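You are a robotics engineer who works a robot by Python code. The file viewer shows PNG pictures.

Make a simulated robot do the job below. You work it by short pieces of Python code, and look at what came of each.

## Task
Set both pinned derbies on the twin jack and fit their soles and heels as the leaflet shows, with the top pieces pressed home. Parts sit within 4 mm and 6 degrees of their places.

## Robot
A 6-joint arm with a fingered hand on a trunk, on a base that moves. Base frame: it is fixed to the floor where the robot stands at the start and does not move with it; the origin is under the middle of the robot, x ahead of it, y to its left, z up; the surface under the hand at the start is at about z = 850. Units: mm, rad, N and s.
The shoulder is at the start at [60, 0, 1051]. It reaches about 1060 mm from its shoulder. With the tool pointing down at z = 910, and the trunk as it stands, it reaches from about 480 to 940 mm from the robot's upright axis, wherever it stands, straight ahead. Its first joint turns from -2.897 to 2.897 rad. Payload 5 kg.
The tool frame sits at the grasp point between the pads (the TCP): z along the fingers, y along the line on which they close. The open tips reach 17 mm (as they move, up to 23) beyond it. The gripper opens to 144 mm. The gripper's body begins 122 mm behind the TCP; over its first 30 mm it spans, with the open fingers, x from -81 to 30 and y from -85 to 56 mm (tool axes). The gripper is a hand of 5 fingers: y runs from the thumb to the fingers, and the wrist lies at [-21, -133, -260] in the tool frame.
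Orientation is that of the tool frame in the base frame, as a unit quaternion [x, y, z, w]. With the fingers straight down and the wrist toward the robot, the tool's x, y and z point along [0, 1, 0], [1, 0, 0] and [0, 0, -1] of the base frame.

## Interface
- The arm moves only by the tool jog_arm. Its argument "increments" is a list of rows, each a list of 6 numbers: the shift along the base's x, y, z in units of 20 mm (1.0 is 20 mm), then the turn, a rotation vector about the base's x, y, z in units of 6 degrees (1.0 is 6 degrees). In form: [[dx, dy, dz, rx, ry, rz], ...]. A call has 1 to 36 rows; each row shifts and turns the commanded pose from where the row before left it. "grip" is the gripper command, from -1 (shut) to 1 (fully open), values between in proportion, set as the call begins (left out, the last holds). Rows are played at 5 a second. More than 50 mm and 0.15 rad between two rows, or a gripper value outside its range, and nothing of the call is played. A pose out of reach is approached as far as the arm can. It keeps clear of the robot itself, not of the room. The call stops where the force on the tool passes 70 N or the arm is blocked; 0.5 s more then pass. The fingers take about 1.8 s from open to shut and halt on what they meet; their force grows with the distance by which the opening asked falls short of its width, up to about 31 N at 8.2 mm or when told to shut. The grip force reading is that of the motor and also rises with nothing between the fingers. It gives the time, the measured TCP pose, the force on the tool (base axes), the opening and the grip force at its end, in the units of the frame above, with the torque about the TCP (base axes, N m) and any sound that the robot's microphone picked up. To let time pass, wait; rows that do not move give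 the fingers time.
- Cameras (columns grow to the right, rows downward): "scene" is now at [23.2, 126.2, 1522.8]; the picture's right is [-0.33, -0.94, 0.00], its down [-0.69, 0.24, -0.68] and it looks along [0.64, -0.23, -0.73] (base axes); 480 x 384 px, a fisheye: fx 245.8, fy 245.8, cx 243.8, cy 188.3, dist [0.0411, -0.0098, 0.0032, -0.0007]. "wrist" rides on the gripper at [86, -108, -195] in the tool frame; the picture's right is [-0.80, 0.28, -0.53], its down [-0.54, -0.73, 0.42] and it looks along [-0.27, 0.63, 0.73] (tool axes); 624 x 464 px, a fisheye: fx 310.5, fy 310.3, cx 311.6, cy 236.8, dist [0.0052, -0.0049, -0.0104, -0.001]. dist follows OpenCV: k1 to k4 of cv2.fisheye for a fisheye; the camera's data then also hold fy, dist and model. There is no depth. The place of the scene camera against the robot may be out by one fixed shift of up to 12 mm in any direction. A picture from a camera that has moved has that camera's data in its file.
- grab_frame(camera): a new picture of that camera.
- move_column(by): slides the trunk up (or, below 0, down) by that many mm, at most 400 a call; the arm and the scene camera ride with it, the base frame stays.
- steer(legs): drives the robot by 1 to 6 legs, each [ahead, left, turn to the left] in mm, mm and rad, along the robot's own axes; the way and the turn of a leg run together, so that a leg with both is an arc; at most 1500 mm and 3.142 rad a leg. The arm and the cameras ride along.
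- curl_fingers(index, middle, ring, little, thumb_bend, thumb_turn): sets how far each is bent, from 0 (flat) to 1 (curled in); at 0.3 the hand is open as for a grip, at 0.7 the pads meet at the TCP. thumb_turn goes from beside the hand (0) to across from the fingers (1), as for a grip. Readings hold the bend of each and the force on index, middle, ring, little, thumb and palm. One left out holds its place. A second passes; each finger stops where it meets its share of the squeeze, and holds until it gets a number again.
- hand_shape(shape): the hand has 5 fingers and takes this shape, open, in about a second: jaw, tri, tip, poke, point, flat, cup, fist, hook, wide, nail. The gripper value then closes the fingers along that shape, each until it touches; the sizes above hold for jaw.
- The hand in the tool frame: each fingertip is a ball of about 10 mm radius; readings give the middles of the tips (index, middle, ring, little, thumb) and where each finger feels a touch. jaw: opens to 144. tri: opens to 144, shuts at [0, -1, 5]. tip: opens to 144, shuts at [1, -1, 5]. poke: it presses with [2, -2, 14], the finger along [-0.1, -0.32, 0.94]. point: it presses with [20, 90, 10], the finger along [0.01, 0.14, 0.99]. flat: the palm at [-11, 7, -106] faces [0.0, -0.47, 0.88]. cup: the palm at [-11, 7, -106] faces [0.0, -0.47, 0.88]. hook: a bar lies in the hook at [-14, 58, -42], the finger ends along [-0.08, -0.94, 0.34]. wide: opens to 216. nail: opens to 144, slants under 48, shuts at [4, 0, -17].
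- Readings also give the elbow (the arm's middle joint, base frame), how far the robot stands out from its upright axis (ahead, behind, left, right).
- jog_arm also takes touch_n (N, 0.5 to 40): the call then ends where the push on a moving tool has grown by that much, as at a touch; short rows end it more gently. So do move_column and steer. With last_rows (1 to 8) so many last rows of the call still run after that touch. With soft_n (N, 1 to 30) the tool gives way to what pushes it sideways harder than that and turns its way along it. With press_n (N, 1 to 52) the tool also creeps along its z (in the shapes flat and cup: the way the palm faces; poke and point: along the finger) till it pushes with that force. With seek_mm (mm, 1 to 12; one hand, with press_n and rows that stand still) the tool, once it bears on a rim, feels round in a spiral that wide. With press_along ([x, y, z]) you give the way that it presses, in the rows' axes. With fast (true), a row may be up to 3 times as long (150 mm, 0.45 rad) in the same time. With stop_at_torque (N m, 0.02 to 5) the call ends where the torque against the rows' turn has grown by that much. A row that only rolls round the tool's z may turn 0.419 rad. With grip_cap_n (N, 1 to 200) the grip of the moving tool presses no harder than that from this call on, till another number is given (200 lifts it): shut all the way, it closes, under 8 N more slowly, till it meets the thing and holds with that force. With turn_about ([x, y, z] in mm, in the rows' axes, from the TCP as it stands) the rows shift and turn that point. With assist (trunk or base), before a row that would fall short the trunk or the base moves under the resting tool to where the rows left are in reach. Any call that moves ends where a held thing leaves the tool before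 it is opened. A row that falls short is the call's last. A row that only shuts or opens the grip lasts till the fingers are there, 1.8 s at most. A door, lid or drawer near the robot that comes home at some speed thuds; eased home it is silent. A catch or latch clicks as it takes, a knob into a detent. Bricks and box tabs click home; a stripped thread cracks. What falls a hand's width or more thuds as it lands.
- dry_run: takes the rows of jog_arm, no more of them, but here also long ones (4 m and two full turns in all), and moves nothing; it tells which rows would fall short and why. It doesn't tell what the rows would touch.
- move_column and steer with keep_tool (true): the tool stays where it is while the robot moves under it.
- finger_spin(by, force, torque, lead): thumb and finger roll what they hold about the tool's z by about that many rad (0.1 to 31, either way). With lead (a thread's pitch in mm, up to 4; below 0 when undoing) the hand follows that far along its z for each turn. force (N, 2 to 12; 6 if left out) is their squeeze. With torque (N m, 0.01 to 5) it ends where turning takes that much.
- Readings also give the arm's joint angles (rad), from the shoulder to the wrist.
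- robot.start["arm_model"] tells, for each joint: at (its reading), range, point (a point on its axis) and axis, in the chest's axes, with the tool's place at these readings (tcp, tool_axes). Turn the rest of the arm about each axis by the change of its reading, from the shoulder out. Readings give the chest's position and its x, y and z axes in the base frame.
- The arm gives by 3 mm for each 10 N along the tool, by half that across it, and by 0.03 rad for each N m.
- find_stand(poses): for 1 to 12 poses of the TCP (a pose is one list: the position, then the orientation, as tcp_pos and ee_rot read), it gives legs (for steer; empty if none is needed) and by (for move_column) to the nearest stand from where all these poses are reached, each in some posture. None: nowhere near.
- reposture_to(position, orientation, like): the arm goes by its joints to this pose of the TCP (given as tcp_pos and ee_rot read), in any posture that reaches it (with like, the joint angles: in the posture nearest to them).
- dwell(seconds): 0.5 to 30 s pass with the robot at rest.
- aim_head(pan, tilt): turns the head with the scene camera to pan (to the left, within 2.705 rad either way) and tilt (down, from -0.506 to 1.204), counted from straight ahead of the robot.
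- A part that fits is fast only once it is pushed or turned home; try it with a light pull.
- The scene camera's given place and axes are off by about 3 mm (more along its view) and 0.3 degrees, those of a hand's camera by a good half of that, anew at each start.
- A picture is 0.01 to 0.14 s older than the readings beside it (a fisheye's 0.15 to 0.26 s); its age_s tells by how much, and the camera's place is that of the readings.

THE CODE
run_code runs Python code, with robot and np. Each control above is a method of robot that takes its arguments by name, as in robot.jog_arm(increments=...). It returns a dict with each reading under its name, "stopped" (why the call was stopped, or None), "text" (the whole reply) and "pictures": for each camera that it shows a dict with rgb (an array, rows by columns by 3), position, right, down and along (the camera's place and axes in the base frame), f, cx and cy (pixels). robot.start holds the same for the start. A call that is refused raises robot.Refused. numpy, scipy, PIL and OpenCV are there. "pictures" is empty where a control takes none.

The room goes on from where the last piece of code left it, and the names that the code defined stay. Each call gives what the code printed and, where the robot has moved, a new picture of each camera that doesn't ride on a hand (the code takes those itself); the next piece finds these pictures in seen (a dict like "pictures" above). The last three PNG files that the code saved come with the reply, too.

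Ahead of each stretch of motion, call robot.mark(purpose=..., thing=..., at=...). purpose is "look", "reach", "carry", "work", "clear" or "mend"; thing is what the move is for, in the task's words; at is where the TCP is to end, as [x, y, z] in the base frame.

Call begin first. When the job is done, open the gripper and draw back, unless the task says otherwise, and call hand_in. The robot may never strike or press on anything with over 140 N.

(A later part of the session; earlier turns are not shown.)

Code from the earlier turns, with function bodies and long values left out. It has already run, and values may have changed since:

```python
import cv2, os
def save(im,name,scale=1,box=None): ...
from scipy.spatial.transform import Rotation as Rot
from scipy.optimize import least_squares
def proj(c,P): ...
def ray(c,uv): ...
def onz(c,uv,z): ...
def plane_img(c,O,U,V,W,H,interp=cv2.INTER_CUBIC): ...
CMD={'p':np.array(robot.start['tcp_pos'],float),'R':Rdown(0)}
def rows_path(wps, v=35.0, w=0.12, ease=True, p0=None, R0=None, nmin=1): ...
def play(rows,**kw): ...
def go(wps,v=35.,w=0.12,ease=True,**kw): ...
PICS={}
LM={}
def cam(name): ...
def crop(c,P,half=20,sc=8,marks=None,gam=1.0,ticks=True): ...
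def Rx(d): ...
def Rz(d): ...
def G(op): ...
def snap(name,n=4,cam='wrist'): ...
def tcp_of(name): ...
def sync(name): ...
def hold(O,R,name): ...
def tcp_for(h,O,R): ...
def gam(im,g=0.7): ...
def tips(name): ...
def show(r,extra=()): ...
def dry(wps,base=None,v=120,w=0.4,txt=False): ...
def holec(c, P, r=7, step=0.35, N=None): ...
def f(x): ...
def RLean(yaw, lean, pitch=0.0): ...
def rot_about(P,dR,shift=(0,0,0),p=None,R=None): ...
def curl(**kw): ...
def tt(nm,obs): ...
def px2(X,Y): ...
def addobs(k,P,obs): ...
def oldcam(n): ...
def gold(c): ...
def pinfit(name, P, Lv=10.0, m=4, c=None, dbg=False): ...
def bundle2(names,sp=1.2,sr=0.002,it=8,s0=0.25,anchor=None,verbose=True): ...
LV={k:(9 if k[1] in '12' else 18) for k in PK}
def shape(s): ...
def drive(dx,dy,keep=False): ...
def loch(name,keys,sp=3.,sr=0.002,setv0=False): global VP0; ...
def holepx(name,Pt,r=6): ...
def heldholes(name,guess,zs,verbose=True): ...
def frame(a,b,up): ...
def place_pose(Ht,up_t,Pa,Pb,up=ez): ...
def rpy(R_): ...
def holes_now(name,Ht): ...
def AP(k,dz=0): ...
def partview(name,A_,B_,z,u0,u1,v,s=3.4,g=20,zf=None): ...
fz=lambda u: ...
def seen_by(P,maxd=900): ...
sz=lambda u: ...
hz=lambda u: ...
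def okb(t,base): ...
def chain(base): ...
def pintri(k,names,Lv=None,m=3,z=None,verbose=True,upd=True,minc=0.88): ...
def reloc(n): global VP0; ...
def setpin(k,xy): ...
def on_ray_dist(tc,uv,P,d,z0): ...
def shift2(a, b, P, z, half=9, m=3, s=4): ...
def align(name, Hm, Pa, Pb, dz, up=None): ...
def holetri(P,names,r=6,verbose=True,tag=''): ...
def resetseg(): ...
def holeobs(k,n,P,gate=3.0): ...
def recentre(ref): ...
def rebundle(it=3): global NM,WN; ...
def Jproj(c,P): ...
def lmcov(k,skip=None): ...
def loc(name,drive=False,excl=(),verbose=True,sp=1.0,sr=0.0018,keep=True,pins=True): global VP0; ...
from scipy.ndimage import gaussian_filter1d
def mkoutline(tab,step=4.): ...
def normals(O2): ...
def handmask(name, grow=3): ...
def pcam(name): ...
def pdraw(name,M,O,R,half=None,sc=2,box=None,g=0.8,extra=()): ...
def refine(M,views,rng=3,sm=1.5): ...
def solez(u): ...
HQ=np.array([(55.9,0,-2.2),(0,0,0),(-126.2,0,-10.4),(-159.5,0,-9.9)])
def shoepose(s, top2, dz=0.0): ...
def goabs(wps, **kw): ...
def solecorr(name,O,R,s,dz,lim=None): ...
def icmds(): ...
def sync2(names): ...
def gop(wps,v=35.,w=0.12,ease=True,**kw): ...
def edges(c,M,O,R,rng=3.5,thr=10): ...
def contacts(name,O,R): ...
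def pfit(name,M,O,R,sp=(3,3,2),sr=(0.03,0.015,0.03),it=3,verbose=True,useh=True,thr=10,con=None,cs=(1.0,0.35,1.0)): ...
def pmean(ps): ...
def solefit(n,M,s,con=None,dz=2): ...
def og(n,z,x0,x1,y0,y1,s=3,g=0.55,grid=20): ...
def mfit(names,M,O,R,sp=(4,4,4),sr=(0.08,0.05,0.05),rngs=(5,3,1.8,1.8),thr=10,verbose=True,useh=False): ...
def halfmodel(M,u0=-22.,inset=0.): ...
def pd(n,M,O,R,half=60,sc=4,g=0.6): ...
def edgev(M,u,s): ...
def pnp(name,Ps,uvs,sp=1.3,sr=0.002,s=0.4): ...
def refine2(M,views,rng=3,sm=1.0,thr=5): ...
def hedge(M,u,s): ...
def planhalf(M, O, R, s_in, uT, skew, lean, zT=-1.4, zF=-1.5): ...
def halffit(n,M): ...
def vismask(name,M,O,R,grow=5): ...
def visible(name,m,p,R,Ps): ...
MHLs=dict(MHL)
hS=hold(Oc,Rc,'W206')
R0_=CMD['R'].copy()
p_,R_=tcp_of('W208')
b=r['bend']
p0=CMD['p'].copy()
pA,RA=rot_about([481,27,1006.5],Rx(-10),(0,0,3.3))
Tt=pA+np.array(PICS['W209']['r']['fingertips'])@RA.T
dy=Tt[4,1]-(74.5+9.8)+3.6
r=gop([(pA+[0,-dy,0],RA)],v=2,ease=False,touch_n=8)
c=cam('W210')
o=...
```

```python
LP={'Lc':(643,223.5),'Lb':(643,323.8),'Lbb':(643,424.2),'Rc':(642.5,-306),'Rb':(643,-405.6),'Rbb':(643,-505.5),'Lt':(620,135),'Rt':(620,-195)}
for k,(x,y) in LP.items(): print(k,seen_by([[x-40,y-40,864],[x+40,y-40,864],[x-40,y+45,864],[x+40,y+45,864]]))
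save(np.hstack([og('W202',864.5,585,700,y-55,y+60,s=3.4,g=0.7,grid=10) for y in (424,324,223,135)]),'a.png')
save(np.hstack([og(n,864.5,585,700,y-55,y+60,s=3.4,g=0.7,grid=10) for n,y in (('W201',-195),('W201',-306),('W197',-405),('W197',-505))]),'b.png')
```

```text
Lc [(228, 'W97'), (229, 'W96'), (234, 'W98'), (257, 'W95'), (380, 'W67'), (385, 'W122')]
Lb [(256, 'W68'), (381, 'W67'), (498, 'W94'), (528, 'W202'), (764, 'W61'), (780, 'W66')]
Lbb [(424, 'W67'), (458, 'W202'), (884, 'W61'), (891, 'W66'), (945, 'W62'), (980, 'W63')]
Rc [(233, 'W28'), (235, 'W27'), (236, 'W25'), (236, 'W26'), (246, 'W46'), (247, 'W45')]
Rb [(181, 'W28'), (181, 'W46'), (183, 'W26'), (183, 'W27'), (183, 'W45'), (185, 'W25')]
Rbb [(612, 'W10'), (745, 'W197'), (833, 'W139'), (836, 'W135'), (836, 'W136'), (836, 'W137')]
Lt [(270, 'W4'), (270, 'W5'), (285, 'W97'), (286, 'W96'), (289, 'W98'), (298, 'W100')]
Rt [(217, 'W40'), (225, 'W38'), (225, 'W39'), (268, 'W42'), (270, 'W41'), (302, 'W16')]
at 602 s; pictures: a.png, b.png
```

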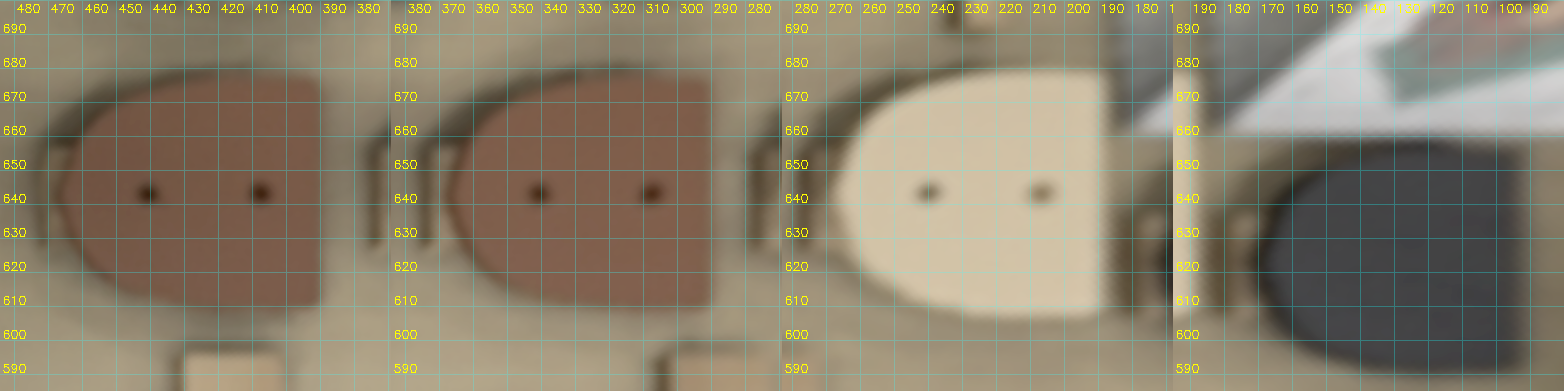

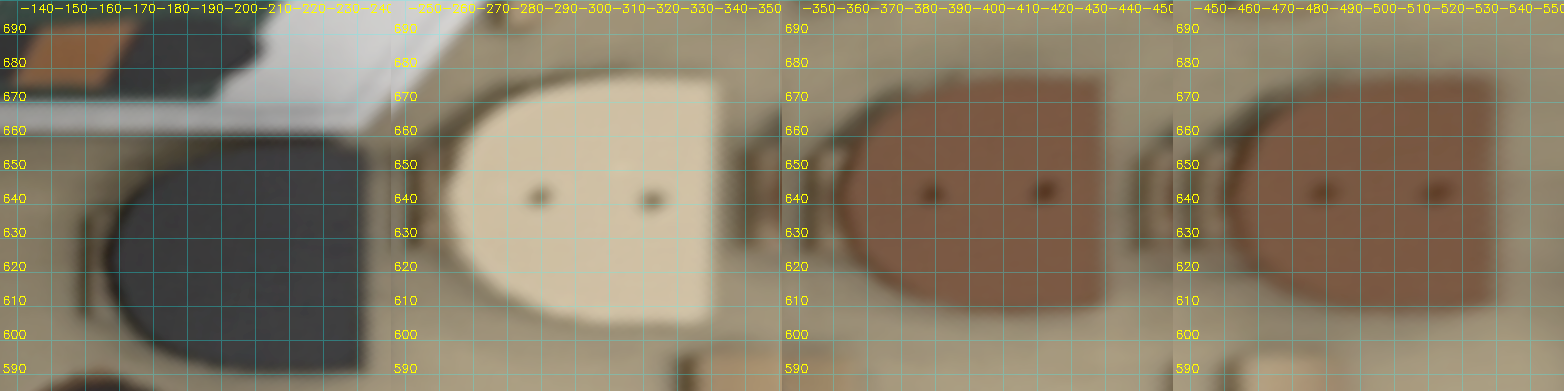

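```python
def leaf(n,y0,y1,z0,z1,s=4):
    up=np.array([0.574,0,1.]); L_=np.linalg.norm(up); H_=int((z1-z0)*L_*s)
    return plane_img(cam(n),[663+0.574*(z1-855),y1,z1],[0,-1/s,0],(-up/L_/s).tolist(),int((y1-y0)*s),H_)
save(np.vstack([leaf('W200',-250,10,935,1015,s=5),leaf('W209',-80,180,858,938,s=5)]),'a.png')
save(np.hstack([crop(cam('W178'),np.array([643,-505,862.]),half=48,sc=6,gam=0.7),crop(cam('W169'),np.array([643,424,862.]),half=48,sc=6,gam=0.7)]),'b.png')
```

```text
at 602 s; pictures: a.png, b.png
```

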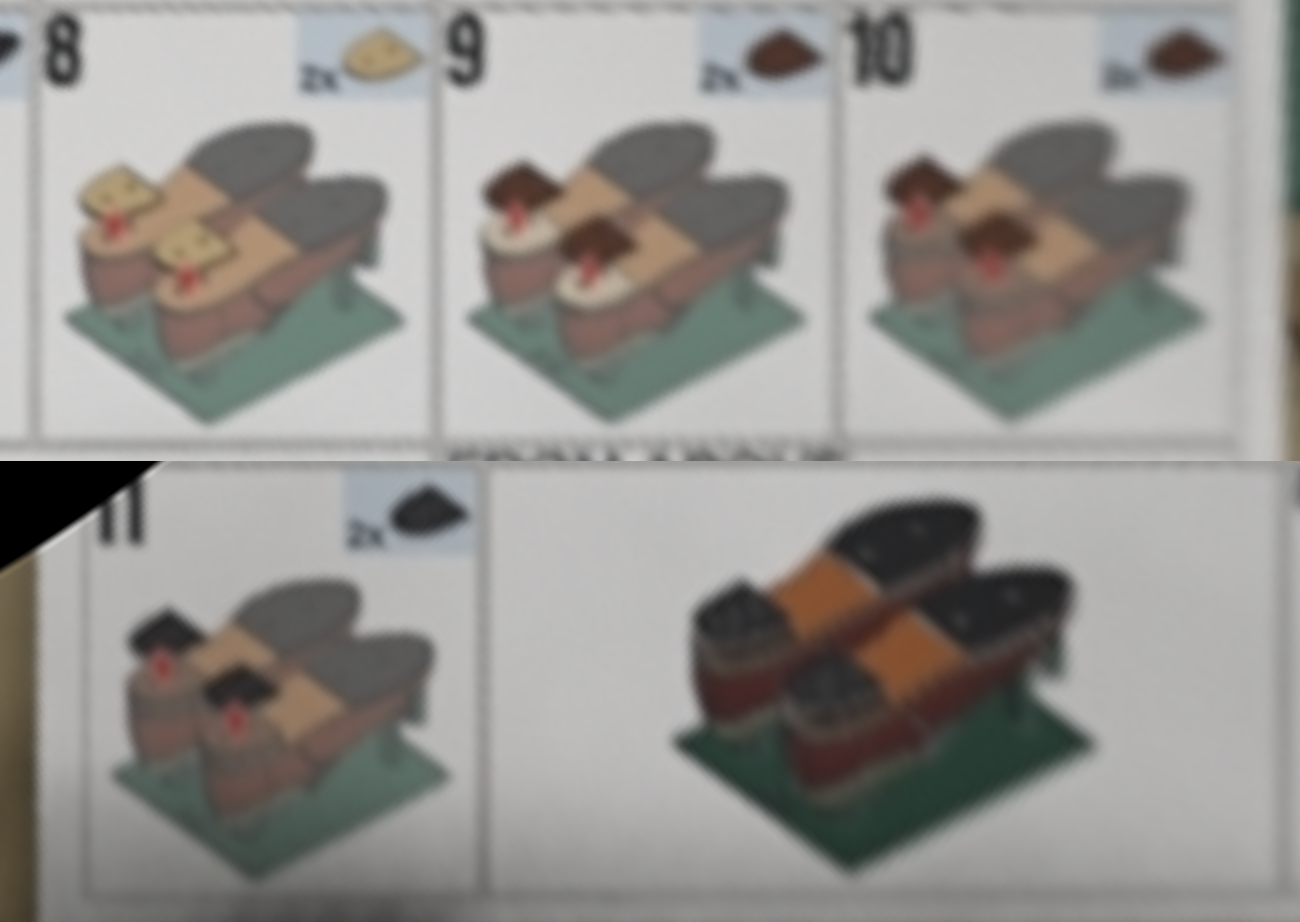

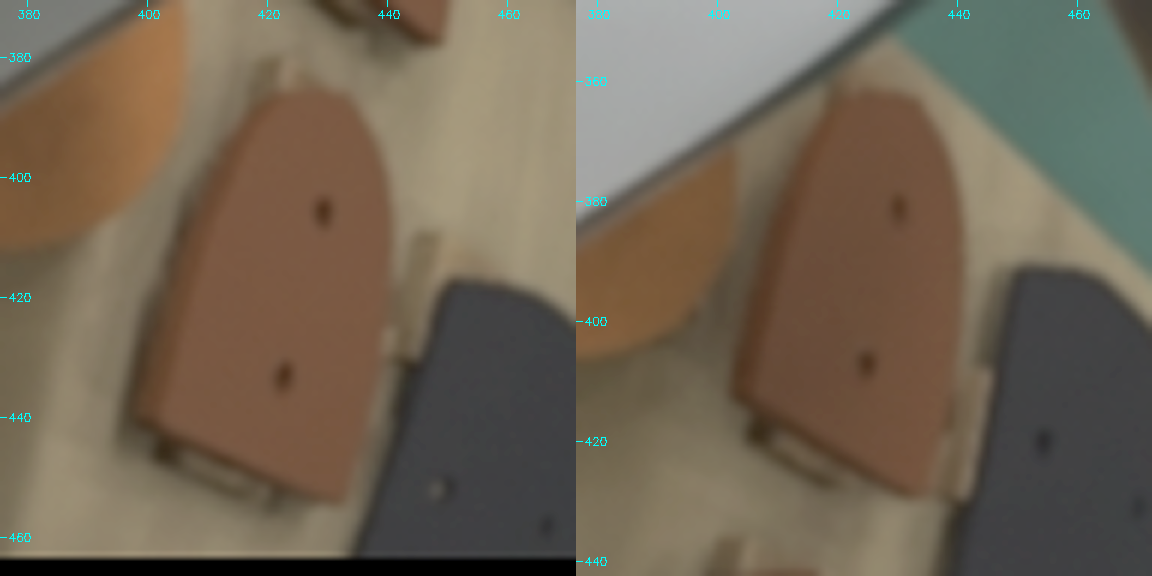

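```python
flat=lambda u: np.zeros_like(np.asarray(u,float))
def liftoutline(hw=35.,u1=18.,u0=-59.):
    tab=[(u0,0)]+[(u0+(u1-30-u0+12)*(1-np.cos(t)),hw*np.sin(t)) for t in np.linspace(0,np.pi/2,30)[1:]]
    a=np.array(tab+[(u1,hw-0.3)]); pts=np.vstack([a,[(u1,-hw+0.3)],(a[1:-1]*[1,-1])[::-1],a[:1]])
    s=np.r_[0,np.cumsum(np.linalg.norm(np.diff(pts,axis=0),axis=1))]; t=np.arange(0,s[-1]-1.5,3.)
    return np.c_[np.interp(t,s,pts[:,0]),np.interp(t,s,pts[:,1])]
HL=np.array([[0,0,0],[-33.1,0,0.]])
def liftframe(n,k,z=864.6):
    c=cam(n); c=dict(c); c.pop('mask',None)
    a=holec(c,np.array(LM[k+'3']['P']),7); b=holec(c,np.array(LM[k+'4']['P']),7)
    P3,P4=onz(c,a[0],z),onz(c,b[0],z); d=P3-P4; return P3,Rz(np.degrees(np.arctan2(d[1],d[0]))),np.linalg.norm(d)
M0=dict(out=liftoutline(),z=flat,holes=list(HL),ctr=[-17,0,0],hc=15,gam=2.2)
for k,ns in {'Lc':['W96','W97','W207','W206'],'Rc':['W28','W46','W200'],'Lb':['W68','W67','W202','W206'],'Rb':['W28','W46','W195','W197'],'Lbb':['W67','W202'],'Rbb':['W197','W177','W10']}.items():
    for n in ns:
        try: O,R,dd=liftframe(n,k)
        except Exception as e: print(k,n,'x'); continue
        off,w_=edges(pcam(n),M0,O,R,rng=4,thr=1.0); o=M0['out']; N2=normals(o)
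        sel={'end':(N2[:,0]<-0.95),'breast':(N2[:,0]>0.95),'+v':(N2[:,1]>0.95)&(o[:,0]<12),'-v':(N2[:,1]<-0.95)&(o[:,0]<12),'+q':(abs(N2[:,0]+.7)<.15)&(N2[:,1]>0),'-q':(abs(N2[:,0]+.7)<.15)&(N2[:,1]<0)}
        import warnings
        with warnings.catch_warnings():
            warnings.simplefilter('ignore'); print(k,n,'holes',round(dd,1),{a:round(float(np.nanmedian(off[m])),1) for a,m in sel.items()},'cam',((cam(n)['position']-O)@R).round(0))
```

```text
Lc W96 holes 32.8 {'end': -0.2, 'breast': -0.2, '+v': 0.9, '-v': 1.1, '+q': 1.6, '-q': 1.4} cam [-81. -96. 175.]
Lc W97 holes 32.8 {'end': -0.2, 'breast': -0.1, '+v': 1.1, '-v': 1.0, '+q': 1.6, '-q': 1.4} cam [-81. -97. 173.]
Lc W207 holes 32.8 {'end': nan, 'breast': -0.0, '+v': 0.7, '-v': 0.8, '+q': nan, '-q': nan} cam [ 75. -89. 359.]
Lc W206 holes 32.8 {'end': -0.4, 'breast': -0.0, '+v': 0.8, '-v': 0.9, '+q': 1.3, '-q': 1.5} cam [-28. -85. 385.]
Rc W28 holes 32.8 {'end': -0.4, 'breast': -0.2, '+v': 0.4, '-v': 0.4, '+q': 1.1, '-q': 1.3} cam [ 96.  11. 178.]
Rc W46 holes 33.0 {'end': -0.3, 'breast': -0.1, '+v': 0.6, '-v': 0.5, '+q': 1.4, '-q': 1.4} cam [112.  11. 176.]
Rc W200 holes 32.6 {'end': -0.3, 'breast': 0.1, '+v': 0.9, '-v': 1.3, '+q': 1.0, '-q': 1.2} cam [-341. -161.  349.]
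Lb W68 holes 33.0 {'end': -0.8, 'breast': 0.1, '+v': -0.3, '-v': 0.0, '+q': 0.4, '-q': 0.9} cam [-43. -48. 247.]
Lb W67 holes 33.2 {'end': -1.4, 'breast': -0.8, '+v': -1.5, '-v': 1.9, '+q': 1.3, '-q': 0.6} cam [  33. -130.  338.]
Lb W202 holes 33.0 {'end': -1.9, 'breast': 0.4, '+v': -0.3, '-v': 0.5, '+q': 0.3, '-q': -1.0} cam [-268.  -93.  402.]
Lb W206 holes 33.0 {'end': nan, 'breast': -0.5, '+v': -0.7, '-v': 0.6, '+q': nan, '-q': nan} cam [ 72. -84. 385.]
Rb W28 holes 32.8 {'end': -1.5, 'breast': -0.8, '+v': -0.3, '-v': -0.9, '+q': -0.2, '-q': 0.3} cam [ -3.  12. 178.]
Rb W46 holes 32.9 {'end': -1.4, 'breast': -0.4, '+v': -0.0, '-v': -0.8, '+q': 1.6, '-q': 0.3} cam [ 13.   5. 176.]
Rb W195 holes 33.1 {'end': nan, 'breast': 0.7, '+v': nan, '-v': -0.5, '+q': nan, '-q': nan} cam [-51. 180. 204.]
Rb W197 holes 33.1 {'end': -1.4, 'breast': -0.3, '+v': -0.4, '-v': 2.1, '+q': -0.3, '-q': 0.2} cam [-360. -127.  383.]
Lbb W67 holes 32.5 {'end': -2.0, 'breast': 0.3, '+v': 0.3, '-v': 1.1, '+q': -0.2, '-q': 0.5} cam [ 134. -130.  338.]
Lbb W202 holes 33.0 {'end': -2.0, 'breast': 0.7, '+v': -0.2, '-v': 0.6, '+q': 0.4, '-q': -0.5} cam [-168.  -93.  402.]
Rbb W197 holes 33.2 {'end': -1.6, 'breast': 0.5, '+v': 0.6, '-v': 1.9, '+q': -0.0, '-q': 0.7} cam [-457. -136.  383.]
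Rbb W177 holes 33.1 {'end': -1.7, 'breast': -0.1, '+v': -1.1, '-v': 0.4, '+q': 0.3, '-q': 0.8} cam [  76. -297.  195.]
Rbb W10 holes 33.4 {'end': -0.5, 'breast': 0.1, '+v': 0.3, '-v': -0.6, '+q': 1.2, '-q': 1.6} cam [-395.  -57.  254.]
at 602 s; pictures: none, as the robot has not moved
```

```python
def seq(yp,ys):
    return [(np.array([600,yp*0.8,1000.]),RLean(0,0)),(np.array([643,yp,869.]),RLean(0,0)),(np.array([600,yp*0.8,1000.]),RLean(20,0)),(np.array([380,ys+np.sign(yp)*90,1050.]),RLean(75,0)),(np.array([322,ys,1040.]),RLean(90,0)),(np.array([322,ys,1000.]),RLean(90,0))]
for b in [(-40,-40),(-80,-40),(-80,-90),(-120,-60),(-40,-90)]:
    print(b,[okb(seq(yp,ys),b) for yp,ys in ((215,22),(416,22),(-314,-97),(-514,-97))])
```

```text
(-40, -40) ['ok', 'ok', 'ok', 'ok']
(-80, -40) ['ok', 'ok', 'ok', 'ok']
(-80, -90) ['ok', 'ok', 'ok', 'ok']
(-120, -60) ['ok', 'ok', 'ok', 'ok']
(-40, -90) ['ok', 'ok', 'ok', 'ok']
at 602 s; pictures: scene
```

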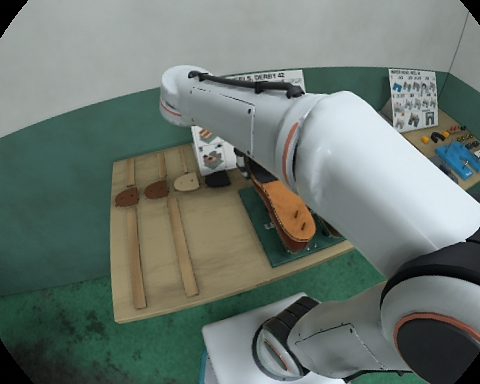

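```python
def seq2(yp,ys,yw):
    return [(np.array([600,yp,960.]),RLean(yw,0)),(np.array([625,yp,869.]),RLean(yw,0)),(np.array([560,yp,1040.]),RLean(yw+20,0)),(np.array([315,ys,1050.]),RLean(yw+90,0)),(np.array([315,ys,1010.]),RLean(yw+90,0))]
for b in [(-80,-60),(-120,-60),(-150,-60)]:
    print(b,[okb(seq(yp,ys),b) for yp,ys in ((215,22),(416,22),(-314,-97),(-514,-97))],[[okb(seq2(yp,ys,yw),b) for yp,ys in ((135,22),(-195,-97))] for yw in (-90,-45,0)])
```

```text
(-80, -60) ['ok', 'ok', 'ok', 'ok'] [['4, 5:would meet the:40.0', '4, 5:would meet the:67.0'], ['4, 5:would meet the:32.0', '4, 5:would meet the:8.0'], ['ok', 'ok']]
(-120, -60) ['ok', 'ok', 'ok', 'ok'] [['4, 5:would meet the:12.0', '4, 5:would meet the:24.0'], ['ok', 'ok'], ['ok', 'ok']]
(-150, -60) ['ok', '2:is stretched:17.0', 'ok', '2, 3:is stretched:43.0'] [['1, 2, 3:at its end (1 :29.0', 'ok'], ['ok', 'ok'], ['ok', 'ok']]
at 602 s; pictures: scene
```

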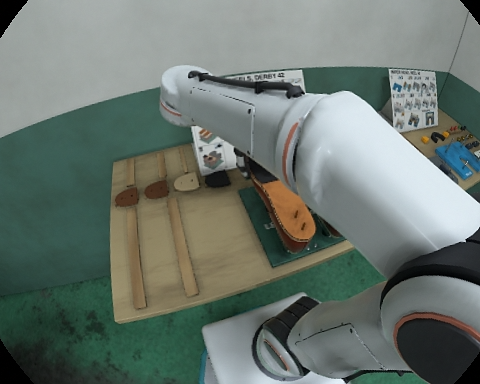

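```python
sync2(['W209','W210']); p0=CMD['p'].copy(); R0_=CMD['R'].copy()
R0d=RLean(0,0,0.6)
pP=np.array([640,215,915.])
wps=[(p0+[0,4,26],R0_),(np.array([530,110,1045.]),RLean(-55,-2,4)),(np.array([605,195,985.]),RLean(-10,0,1)),(pP,R0d)]
print(dry(wps+[(np.array([643,215,869.]),R0d)]))
robot.mark(purpose='reach',thing='cream heel lift for the left derby',at=[643,215,868])
rows=np.vstack([rows_path([(p0+[0,2.5,3],R0_)],v=5),rows_path(wps[:1],v=15,ease=False,p0=p0+[0,2.5,3],R0=R0_)])
r=play(rows); show(r)
r=gop(wps[1:],v=32,w=0.13,grip=G(86),grip_cap_n=200); show(r,['fingertips'])
snap('W211'); loc('W211',pins=False)
MC=dict(out=liftoutline(35.8,17.9,-58.7),z=flat,holes=[np.zeros(3),np.array([-32.9,0,0])],ctr=[-17,0,0],hc=15,gam=2.2)
Ol,Rl,dd=liftframe('W211','Lc'); print(Ol,dd)
refine(MC,[('W211',Ol,Rl),('W96',*liftframe('W96','Lc')[:2]),('W206',*liftframe('W206','Lc')[:2])],sm=1.0)
Ol,Rl=pfit('W211',MC,Ol,Rl,sp=(1,1,1),sr=(0.01,0.01,0.01),thr=2)
save(pdraw('W211',MC,Ol,Rl,g=0.8),'a.png')
```

```text
every row is in reach
tcp_pos: [483.6, 25.5, 1042.2] | wrist_force: [-0.2, -0.1, 0.3] | torque: [-0.01, 0.02, -0.02] | opening: 107.1 | grasp_force: 0.0
tcp_pos: [640.7, 217.4, 915.1] | wrist_force: [-0.6, 0.5, 0.4] | torque: [0.05, -0.07, -0.01] | opening: 86.0 | grasp_force: 0.1 | fingertips: [[11.8, 51.3, 4.9], [-12.9, 52.7, 5.1], [-34.5, -9.5, -78.8], [-50.8, -11.7, -87.8], [-0.2, -54.9, 3.7]]
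W211 15 pts, med 0.21 vp [-0.4 -0.8  1. ] sd [0.1 0.1 0.2] tcp [640.4 216.2 915.7] rpy [-0.54 -0.34  0.08] 
[642.89642889 207.34032024 864.6       ] 32.86850201919873
refined 86 of 86 spread 0.09
W211 edges 71 med 0.12 holes [[-0.2, 0.2], [-0.4, 0.2]] chg [-0.3 -0.5  0.5] [ 0.6 -0.1  0.2] O [642.4 207.6 865.2] rpy [  0.6   -0.1  -89.89]
at 606 s; pictures: scene, a.png
```

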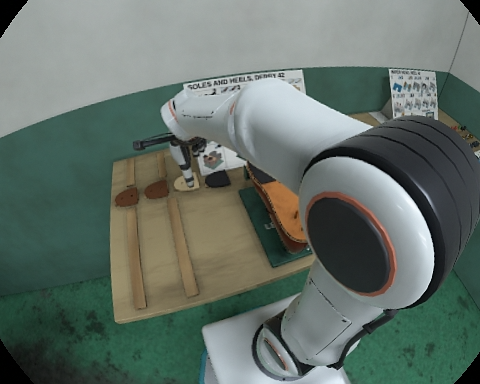

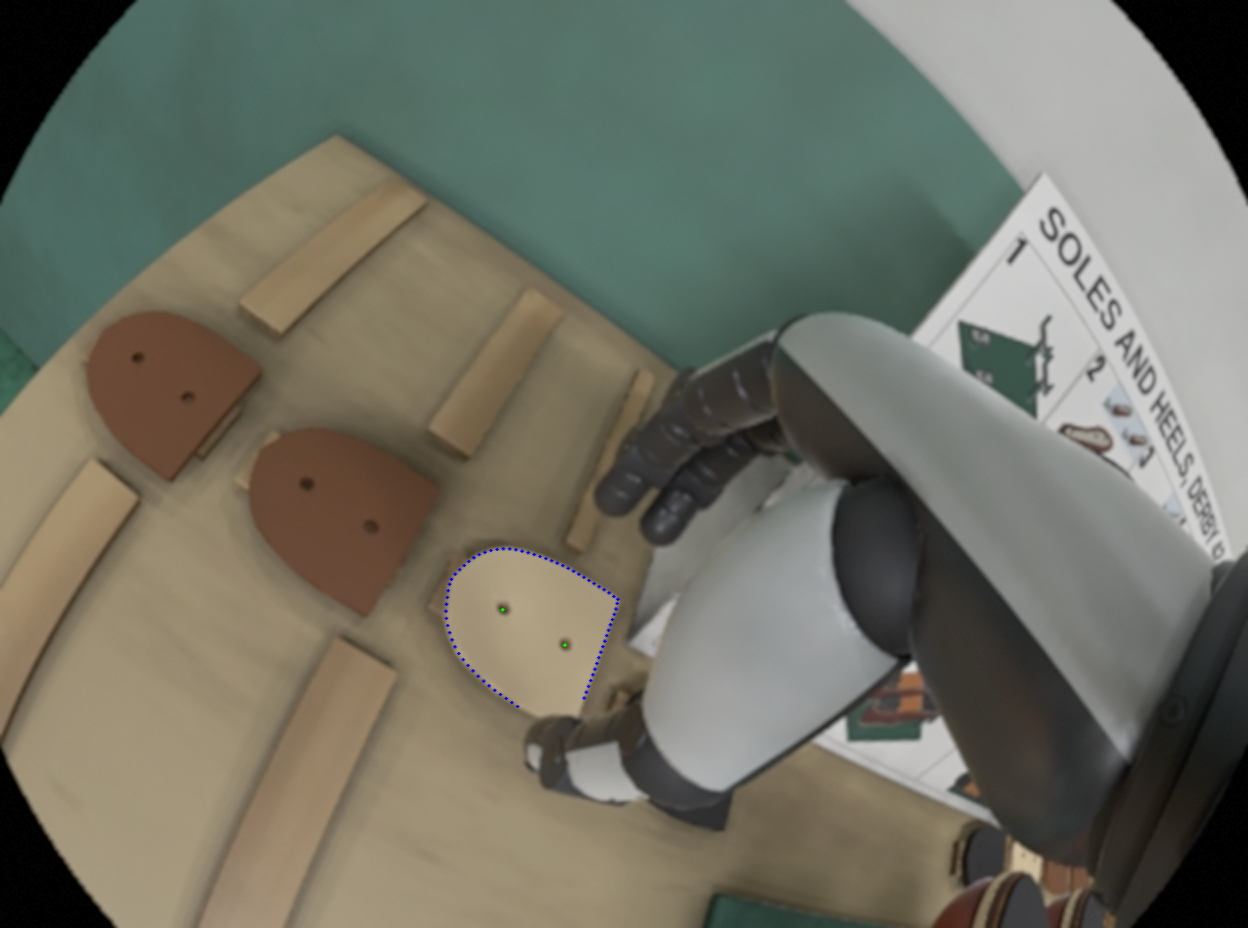

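```python
def liftdims(n,k):
    O,R,dd=liftframe(n,k); off,w_=edges(pcam(n),M0,O,R,rng=4,thr=1.0); o=M0['out']; N2=normals(o)
    sel={'end':(N2[:,0]<-0.95),'breast':(N2[:,0]>0.95),'+v':(N2[:,1]>0.95)&(o[:,0]<12),'-v':(N2[:,1]<-0.95)&(o[:,0]<12),'+q':(abs(N2[:,0]+.7)<.15)&(N2[:,1]>0),'-q':(abs(N2[:,0]+.7)<.15)&(N2[:,1]<0)}
    with warnings.catch_warnings():
        warnings.simplefilter('ignore'); print(k,n,'holes',round(dd,1),{a:round(float(np.nanmedian(off[m])),1) for a,m in sel.items()},'cam',((cam(n)['position']-O)@R).round(0))
for k in ('Lc','Lb','Lbb'): liftdims('W211',k)
def liftgrasp(O,R,z):
    yw=Rot.from_matrix(R).as_euler('xyz',degrees=True)[2]+90; Rg_=RLean(yw-1.0,0,0.6)
    pg=O+Rz(yw-90)@np.array([-8.,0,0])+Rg_[:,1]*1.3; pg[2]=z; return pg,Rg_
Ol,Rl,dd=liftframe('W211','Lc')
pG,RG=liftgrasp(Ol,Rl,868.8); sync('W211')
r=go([(pG+[0,0,22],RG),(pG+[0,0,5],RG)],v=16); show(r)
r=gop([(pG,RG)],v=2.5,touch_n=2); show(r)
snap('W212'); loc('W212',pins=False)
O_,R__=pfit('W212',MC,Ol,Rl,sp=(2,2,2),sr=(0.005,0.005,0.01),thr=2)
print(contacts('W212',O_,R__).round(1))
save(pdraw('W212',MC,O_,R__,g=0.8),'a.png')
```

```text
Lc W211 holes 32.9 {'end': -0.1, 'breast': -0.1, '+v': 1.0, '-v': 2.1, '+q': 1.6, '-q': 2.9} cam [ -95. -109.  244.]
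Lb W211 holes 33.0 {'end': -1.2, 'breast': -0.3, '+v': -0.9, '-v': 1.7, '+q': 1.3, '-q': 1.1} cam [   4. -109.  244.]
Lbb W211 holes 32.6 {'end': -1.7, 'breast': 0.3, '+v': -0.1, '-v': 1.4, '+q': 0.4, '-q': 0.7} cam [ 104. -110.  244.]
tcp_pos: [645.1, 214.8, 873.9] | wrist_force: [0.7, 0.3, -0.9] | torque: [-0.02, -0.01, 0.0] | opening: 86.0 | grasp_force: 0.1
stopped: stopped in row 2: the force on the tool changed by as much as was asked; the commanded pose now lies on the row's line, as far along as the tool got | tcp_pos: [644.8, 215.4, 874.5] | wrist_force: [-0.2, 0.9, 0.6] | torque: [-0.02, -0.03, 0.03] | opening: 86.1 | grasp_force: 0.0
W212 19 pts, med 0.24 vp [-1.3 -0.5 -0.4] sd [0.1 0.1 0.2] tcp [643.8 214.  873.5] rpy [ 0.39 -0.92 -1.03] 
W212 edges 57 med 0.21 holes [[-0.3, 0.5], [-0.6, 0.5]] chg [-0.6 -1.8  2. ] [0.3 0.  0.1] O [641.2 208.  866.6] rpy [  0.31  -0.   -90.  ] 
[[-16.6  56.1   2.2]
 [  7.8  55.2   2.3]
 [ -6.9 -52.2   2.7]]
at 608 s; pictures: scene, a.png
```

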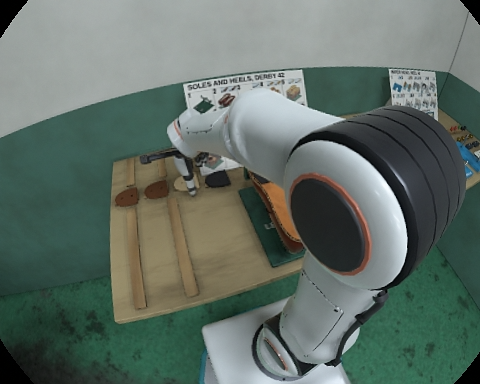

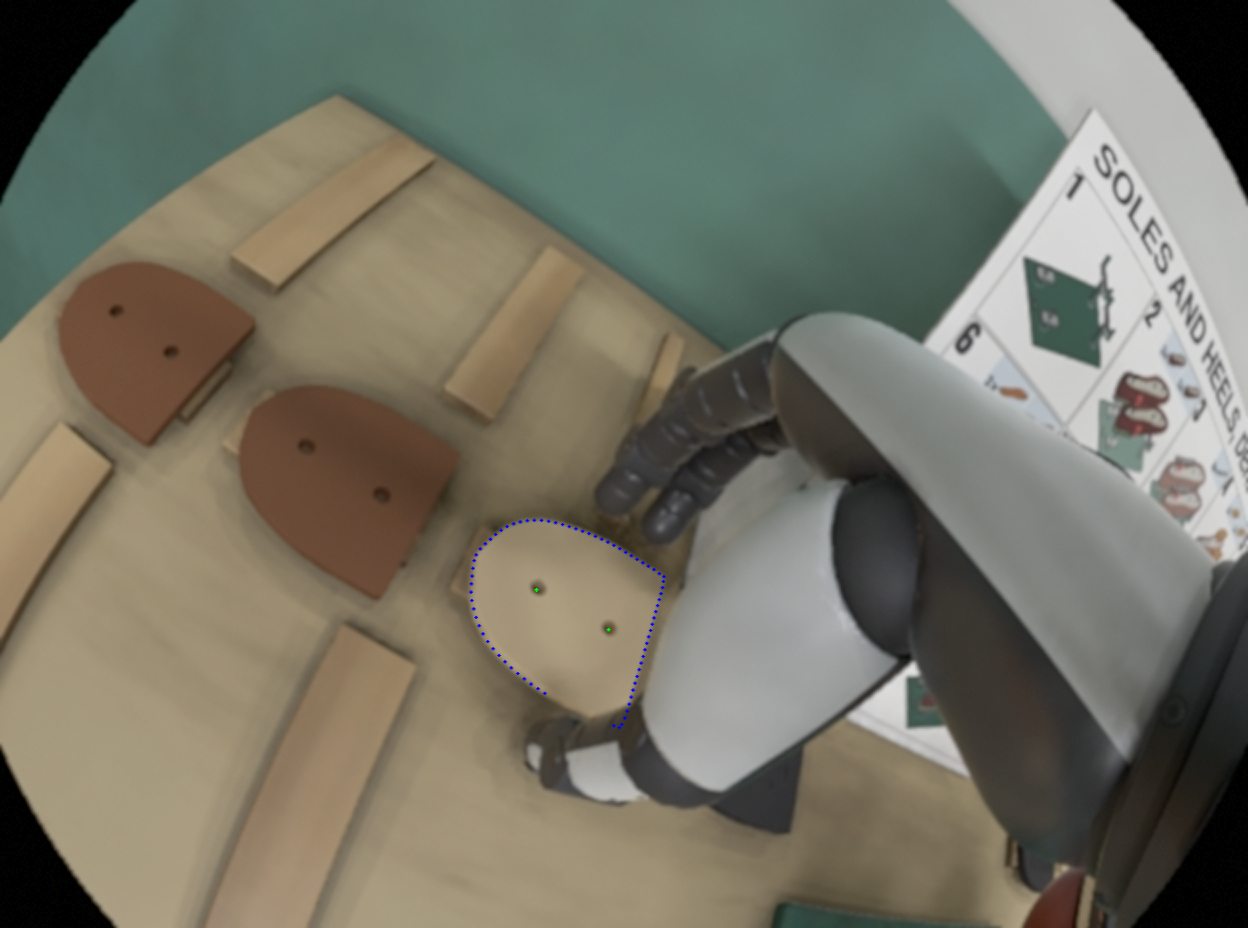

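```python
c=cam('W211')
for nm,uv in (('shank',(283.5,271)),('shank',(292,274)),('filler',(215,215)),('filler',(233,227)),('half',(120,151)),('half',(141,166)),('mid',(172,318.5)),('mid',(198.5,336)),('liftrest end',(215.5,303)),('liftrest end',(228,276))): print(nm,onz(c,uv,856.5).round(1))
print(tips('W212').round(1))
c=cam('W197')
for nm,uv in (('shankR',(181,193)),('fillerR',(207,168.5)),('fillerR',(216.5,162.5)),('halfR',(252,143.5)),('halfR',(260,139.5)),('midR',(296,222)),('outR',(293,179)),('outR',(302,174))): print(nm,onz(c,uv,856.5).round(1))
save(np.hstack([og('W211',856.5,570,740,160,480,s=2.5,g=0.8,grid=20)]),'a.png'); save(og('W201',856.5,570,740,-560,-240,s=2.5,g=0.8,grid=20),'b.png')
```

```text
shank [695.4 222.1 856.5]
shank [697.8 212.6 856.5]
filler [706.3 308.6 856.5]
filler [706.4 287.4 856.5]
half [704.1 426.7 856.5]
half [704.2 398.2 856.5]
mid [598.1 293.4 856.5]
mid [596.8 267.7 856.5]
liftrest end [630.  267.4 856.5]
liftrest end [658.6 268.6 856.5]
[[697.3 224.6 869.1]
 [696.3 200.2 869.2]
 [632.4 179.2 951.9]
 [629.8 162.9 960.8]
 [589.  214.8 868.9]]
shankR [ 694.6 -291.6  856.5]
fillerR [ 706.2 -359.7  856.5]
fillerR [ 706.4 -382.9  856.5]
halfR [ 702.9 -475.2  856.5]
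halfR [ 701.8 -498.4  856.5]
midR [ 537.6 -403.5  856.5]
outR [ 597.9 -476.1  856.5]
outR [ 594.5 -502.9  856.5]
at 608 s; pictures: a.png, b.png
```

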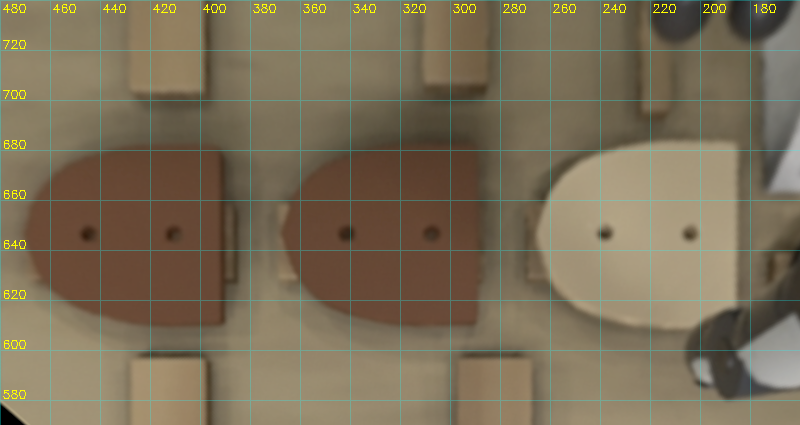

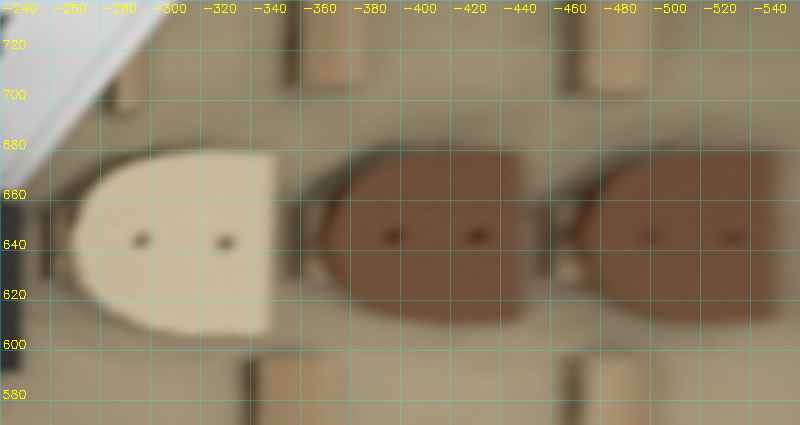

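```python
def liftgrasp(O,R,z,u=-8.):
    yw=Rot.from_matrix(R).as_euler('xyz',degrees=True)[2]+90; Rg_=RLean(yw-1.0,0,0.6)
    pg=O+Rz(yw-90)@np.array([u,0,0])+Rg_[:,1]*0.6; pg[2]=z; return pg,Rg_
Ol,Rl,dd=liftframe('W212','Lc'); print(Ol,dd)
pG,RG=liftgrasp(Ol,Rl,868.9,-9.5); sync('W212'); p0=CMD['p'].copy()
r=gop([(np.r_[pG[:2],874.5],RG)],v=3,grip=G(76)); show(r,['fingertips'])
r=gop([(pG,RG)],v=2,touch_n=2.5); show(r,['touch'])
snap('W213'); loc('W213',pins=False)
Ol,Rl,dd=liftframe('W213','Lc'); print(Ol,dd); print(contacts('W213',Ol,Rl).round(1))
```

```text
[642.67089261 206.99613143 864.6       ] 32.99104964047719
tcp_pos: [644.2, 218.0, 874.8] | wrist_force: [1.3, -0.2, -0.3] | torque: [-0.03, 0.0, -0.02] | opening: 71.5 | grasp_force: 0.0 | fingertips: [[11.5, 44.7, 6.4], [-12.8, 45.8, 4.9], [-36.3, -9.9, -79.8], [-51.5, -12.5, -89.2], [-0.2, -45.1, 3.9]]
stopped: stopped in row 4: the force on the tool changed by as much as was asked; the commanded pose now lies on the row's line, as far along as the tool got | tcp_pos: [643.7, 217.3, 873.1] | wrist_force: [-3.0, -0.4, 1.2] | torque: [0.0, -0.07, 0.04] | opening: 75.1 | grasp_force: 0.0 | touch: [[6.7, 51.1, 15.9], None, None, None, None]
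W213 19 pts, med 0.16 vp [-0.  -0.8 -0.2] sd [0.1 0.1 0.2] tcp [643.4 216.4 872.6] rpy [-0.11 -0.7  -1.48] 
[642.88846565 207.05697804 864.6       ] 33.00830452970737
[[-19.9  46.5   3.2]
 [  4.3  48.5   3.5]
 [ -9.9 -49.1   3.7]]
at 610 s; pictures: scene
```

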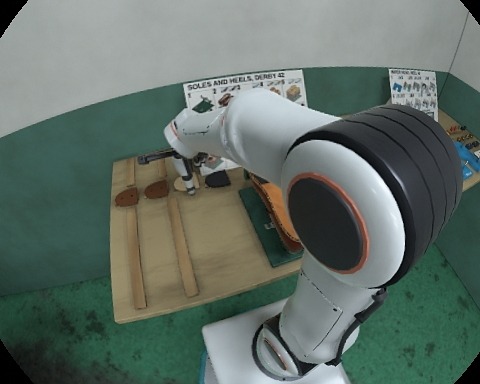

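```python
sync('W213'); p0=CMD['p'].copy(); R0_=CMD['R'].copy()
r=gop([(p0+[-1.8,2.4,0.3],R0_),(p0+[-1.5,2.4,-3.8],R0_)],v=2,ease=False); show(r,['touch','finger forces'])
snap('W214'); loc('W214',pins=False)
Ol,Rl,dd=liftframe('W214','Lc'); print(Ol,dd); print(contacts('W214',Ol,Rl).round(1))
```

```text
tcp_pos: [641.3, 219.5, 869.5] | wrist_force: [0.4, 0.5, -0.1] | torque: [0.01, -0.05, 0.01] | opening: 76.8 | grasp_force: 0.0 | touch: [[7.2, 53.2, 12.2], None, None, None, None] | finger forces: [0.7, 0.1, 0.0, 0.0, 0.0, 0.0]
W214 19 pts, med 0.16 vp [-0.4 -0.2  0.6] sd [0.1 0.1 0.2] tcp [641.7 218.7 869.5] rpy [-0.08 -0.78 -1.45] Lbb4[-0.1, -0.6]
[642.87753529 207.08365224 864.6       ] 33.018825927995486
[[-24.   48.   -0.8]
 [  1.8  46.8   0.5]
 [-12.  -50.8   0.6]]
at 612 s; pictures: scene
```

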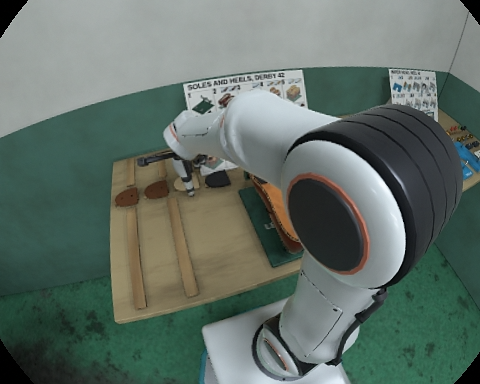

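```python
rows=np.zeros((4,6)); rows[0,:3]=np.array([0.8,0,-1.2])/20
r=play(rows,grip=G(52),grip_cap_n=9); show(r,['finger forces','touch','fingertips'])
LM['Lc3']['gone']=LM['Lc4']['gone']=True
for k in ('h16','h17'): LM[k]['gone']=True
snap('W215'); loc('W215',pins=False)
def liftheld(n,O,R,z=None,dz=0.):
    # holes of a lift in picture n, on the plane through O (normal R z); dz: depth of the seen centre under the top
    c=dict(cam(n)); c.pop('mask',None); Ps=[]
    for q in ([0,0,0],[-33.,0,0]):
        o=holec(c,O+R@np.array(q),6.5); d=ray(c,o[0]); nz=R[:,2]; t=((O-nz*dz-c['position'])@nz)/(d@nz); Ps.append(c['position']+t*d+nz*dz)
    d=Ps[0]-Ps[1]; dd=np.linalg.norm(d); ex_=d/dd; Rn=np.c_[ex_,np.cross(R[:,2],ex_),R[:,2]]
    return (Ps[0]+Ps[1])/2+ex_*16.5,Rn,dd
Og,Rg,dd=liftheld('W215',Ol,Rl); print(Og.round(1),Rot.from_matrix(Rg).as_euler('xyz',degrees=True).round(1),dd); print(contacts('W215',Og,Rg).round(1))
hS=hold(Og,Rg,'W215')
save(pd('W215',MC,Og,Rg,half=80,sc=5,g=0.8),'a.png')
```

```text
tcp_pos: [642.3, 218.4, 868.6] | wrist_force: [-0.8, 0.7, 0.6] | torque: [0.0, 0.0, 0.01] | opening: 63.6 | grasp_force: 9.6 | finger forces: [4.0, 4.4, 0.1, 0.1, 8.5, 0.1] | touch: [[11.2, 33.6, 5.9], [-11.9, 34.5, 4.8], None, None, [-1.6, -35.6, 4.7]] | fingertips: [[12.0, 40.9, 6.6], [-13.5, 43.0, 4.1], [-35.2, -8.9, -87.7], [-50.7, -9.5, -94.8], [0.5, -44.0, 3.4]]
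W215 17 pts, med 0.16 vp [ 0.2  0.5 -0.3] sd [0.2 0.1 0.2] tcp [642.3 218.7 868.1] rpy [-0.12 -0.64 -1.48] 
[642.2 207.4 864.6] [  0.    0.  -93.3] 32.88011223056618
[[-24.6  40.   -2.7]
 [  0.8  42.9  -0.1]
 [-10.4 -44.5  -0.4]]
at 613 s; pictures: scene, a.png
```

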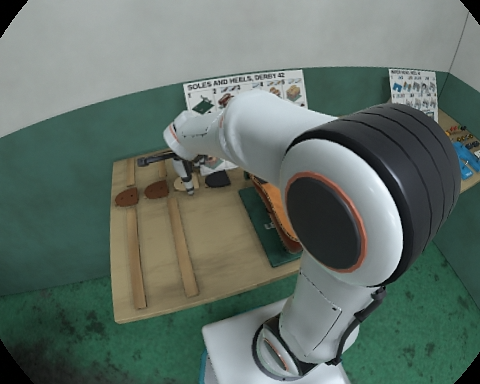

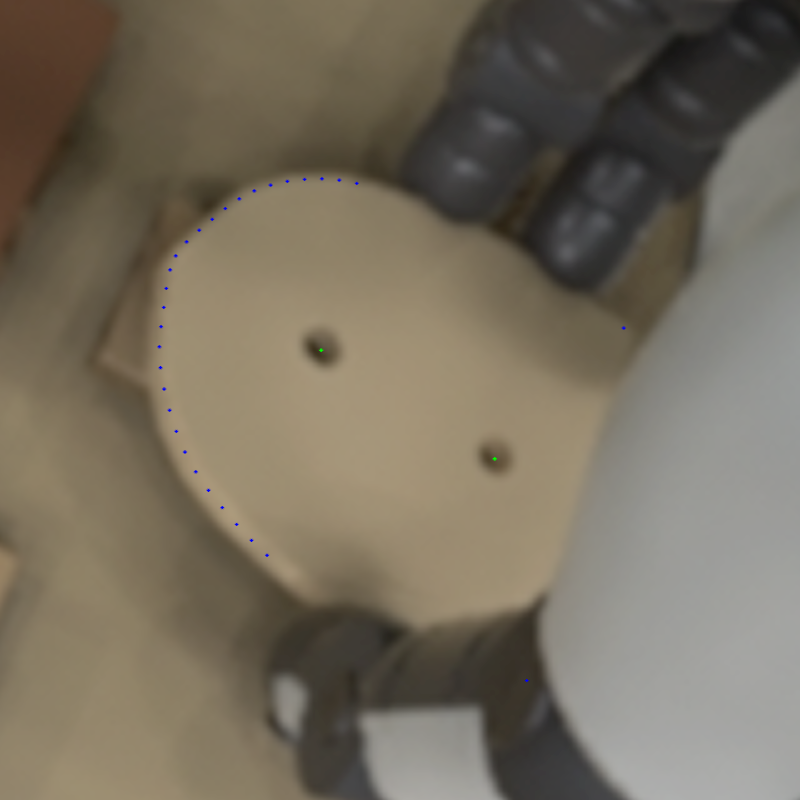

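```python
def holerim(c,P,R,r0=2.9,dbg=False):
    # centre of a hole's upper rim, on the plane through P with axes R
    P=np.array(P,float); ang=np.linspace(0,2*np.pi,32,endpoint=False); t=np.arange(0.4,6.6,0.1)
    D_=np.cos(ang)[:,None]*R[:,0]+np.sin(ang)[:,None]*R[:,1]; img=c['rgb'].astype(np.float32)
    for it in range(3):
        uv=proj(c,P+D_[:,None]*t[None,:,None]).astype(np.float32); I=cv2.remap(img,uv[...,0],uv[...,1],cv2.INTER_CUBIC)
        bg=I[:,(t>5.0)].mean(1); bg=gaussian_filter1d(bg,2,axis=0,mode='wrap'); d=np.linalg.norm(I-bg[:,None],axis=2)
        rr=np.full(len(ang),np.nan); ww=np.zeros(len(ang))
        for i in range(len(ang)):
            m=(t>r0-1.7)&(t<r0+0.6); j=np.where(m)[0][np.argmax(d[i][m])]; pk=d[i,j]
            k=j
            while k<len(t)-1 and d[i,k]>0.5*pk: k+=1
            if k<len(t)-1 and pk>6: rr[i]=t[k]-0.1*(0.5*pk-d[i,k])/(d[i,k-1]-d[i,k]+1e-6); ww[i]=min(pk,30)/30
        k=~np.isnan(rr)
        if k.sum()<12: return None
        A_=np.c_[np.cos(ang),np.sin(ang),np.ones(len(ang))][k]; x=least_squares(lambda x:(A_@x-rr[k])*ww[k],[0,0,r0],loss='soft_l1',f_scale=0.15).x
        P=P+x[0]*R[:,0]+x[1]*R[:,1]
    return P,x[2],np.std(A_@x-rr[k])
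def liftheld(n,O,R,verbose=True):
    c=dict(cam(n)); c.pop('mask',None); Ps=[]; info=[]
    for q in ([0,0,0],[-33.,0,0]):
        o=holec(c,O+R@np.array(q),6.5); d=ray(c,o[0]); nz=R[:,2]; t=((O-c['position'])@nz)/(d@nz); P=c['position']+t*d
        h_=holerim(c,P,R)
        if h_ is not None: info.append((((h_[0]-P)@R)[:2].round(2).tolist(),round(h_[1],2),round(h_[2],2))); P=h_[0]
        Ps.append(P)
    d=Ps[0]-Ps[1]; dd=np.linalg.norm(d); ex_=d/dd; Rn=np.c_[ex_,np.cross(R[:,2],ex_),R[:,2]]; On=(Ps[0]+Ps[1])/2+ex_*16.5
    if verbose: print(n,'O',On.round(2),'rpy',Rot.from_matrix(Rn).as_euler('xyz',degrees=True).round(2),'dist',round(dd,2),info)
    return On,Rn,dd
for n in ['W211','W212','W213','W214']: liftheld(n,np.array([642.9,207,864.6]),Rz(-90))
Og,Rg,dd=liftheld('W215',Og,Rg); hS=hold(Og,Rg,'W215')
m_=vismask('W215',MC,Og,Rg,3)
Ot=np.array([330,22.2,996.5]); pT,RT=tcp_for(hS,Ot,Rz(-0.5)); print(pT.round(1),rpy(RT))
Hs=[(330,22.2,1012),(297,22.6,1012),(330,22.2,992),(297,22.6,992)]
for z in (1040,):
  for x in (320,335,350):
    print(z,x,[(y,''.join('01'[int(v)] for v in visible('W215',m_,np.array([x,y,z]),RT,Hs))) for y in range(40,120,10)])
```

```text
W211 O [643.19 207.14 864.6 ] rpy [  0.     0.   -90.32] dist 32.91 [([0.16, 0.29], np.float64(2.81), np.float64(0.07)), ([0.12, 0.43], np.float64(2.73), np.float64(0.1))]
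W212 O [642.94 206.91 864.6 ] rpy [  0.     0.   -90.67] dist 32.91 [([0.04, 0.27], np.float64(2.86), np.float64(0.1)), ([0.12, 0.52], np.float64(2.86), np.float64(0.09))]
W213 O [643.22 207.01 864.6 ] rpy [  0.     0.   -90.51] dist 33.0 [([0.04, 0.33], np.float64(2.84), np.float64(0.15)), ([0.05, 0.41], np.float64(2.84), np.float64(0.06))]
W214 O [643.27 207.05 864.6 ] rpy [  0.    0.  -90.6] dist 32.95 [([0.01, 0.39], np.float64(2.84), np.float64(0.11)), ([0.08, 0.4], np.float64(2.9), np.float64(0.06))]
W215 O [642.66 207.27 864.6 ] rpy [  0.     0.   -93.43] dist 32.87 [([0.11, 0.47], np.float64(2.87), np.float64(0.13)), ([0.12, 0.54], np.float64(2.88), np.float64(0.1))]
[ 318.6   21.2 1000. ] [-0.12 -0.64 91.44]
1040 320 [(40, '0001'), (50, '0101'), (60, '0101'), (70, '0101'), (80, '0111'), (90, '1111'), (100, '1111'), (110, '1111')]
1040 335 [(40, '0111'), (50, '0111'), (60, '0111'), (70, '0111'), (80, '1111'), (90, '1111'), (100, '1111'), (110, '1111')]
1040 350 [(40, '0111'), (50, '1111'), (60, '1111'), (70, '1111'), (80, '1111'), (90, '1111'), (100, '1111'), (110, '1111')]
at 613 s; pictures: none, as the robot has not moved
```

```python
sync2(['W213','W214','W215']); p0=CMD['p'].copy(); R0_=CMD['R'].copy()
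robot.mark(purpose='carry',thing='cream heel lift for the left derby',at=pT.round(0).tolist())
wps=[(np.array([610,225,950.]),RLean(20,0,0.6)),(np.array([505,236,1045.]),RT)]
print(dry([(p0+[0,0,16],R0_)]+wps))
rows=np.vstack([rows_path([(p0+[-1,0,16],R0_)],v=8,ease=False),rows_path(wps,v=30,w=0.13,p0=p0+[-1,0,16],R0=R0_)]); print(len(rows))
r=play(rows); show(r,['finger forces'])
r=drive(-155,-172); show(r,['robot x, y, heading','finger forces'])
snap('W216'); loc('W216',drive=True,pins=False)
p_,R_=tcp_of('W216'); Oc,Rc,dd=liftheld('W216',p_+R_@hS[0],R_@hS[1]); print(hold(Oc,Rc,'W216')[0].round(2),hS[0].round(2))
save(pdraw('W216',MC,Oc,Rc,g=0.8),'a.png')
c=cam('W216')
save(np.hstack([crop(c,AP(k,-8),half=18,sc=9,marks=[(AP(k),(255,0,0))]) for k in ['L3','L4','R3','R4']]),'b.png')
```

```text
every row is in reach
17
tcp_pos: [505.5, 237.2, 1044.9] | wrist_force: [-0.5, -0.6, -0.2] | torque: [0.01, 0.01, -0.03] | opening: 63.8 | grasp_force: 9.0 | finger forces: [3.7, 4.5, 0.0, 0.0, 8.2, 0.0]
tcp_pos: [350.6, 65.8, 1045.4] | wrist_force: [0.0, -1.1, 0.1] | torque: [-0.02, 0.04, 0.01] | opening: 63.8 | grasp_force: 9.0 | robot x, y, heading: [-115.3, -62.0, 0.007] | finger forces: [3.8, 4.5, 0.1, 0.0, 8.2, 0.1]
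W216 10 pts, med 0.1 vp [-2.4 -3.   0.3] sd [0.9 0.5 2.2] tcp [ 348.5   61.6 1044.9] rpy [-0.36 -0.89 91.7 ] 
W216 O [ 359.9    62.19 1041.47] rpy [ 0.26 -0.23  0.39] dist 32.87 [([0.19, -0.35], np.float64(2.78), np.float64(0.1)), ([0.03, -0.65], np.float64(2.86), np.float64(0.11))]
[-11.34   0.22   3.52] [-11.44   0.66   3.52]
at 619 s; pictures: scene, a.png, b.png
```

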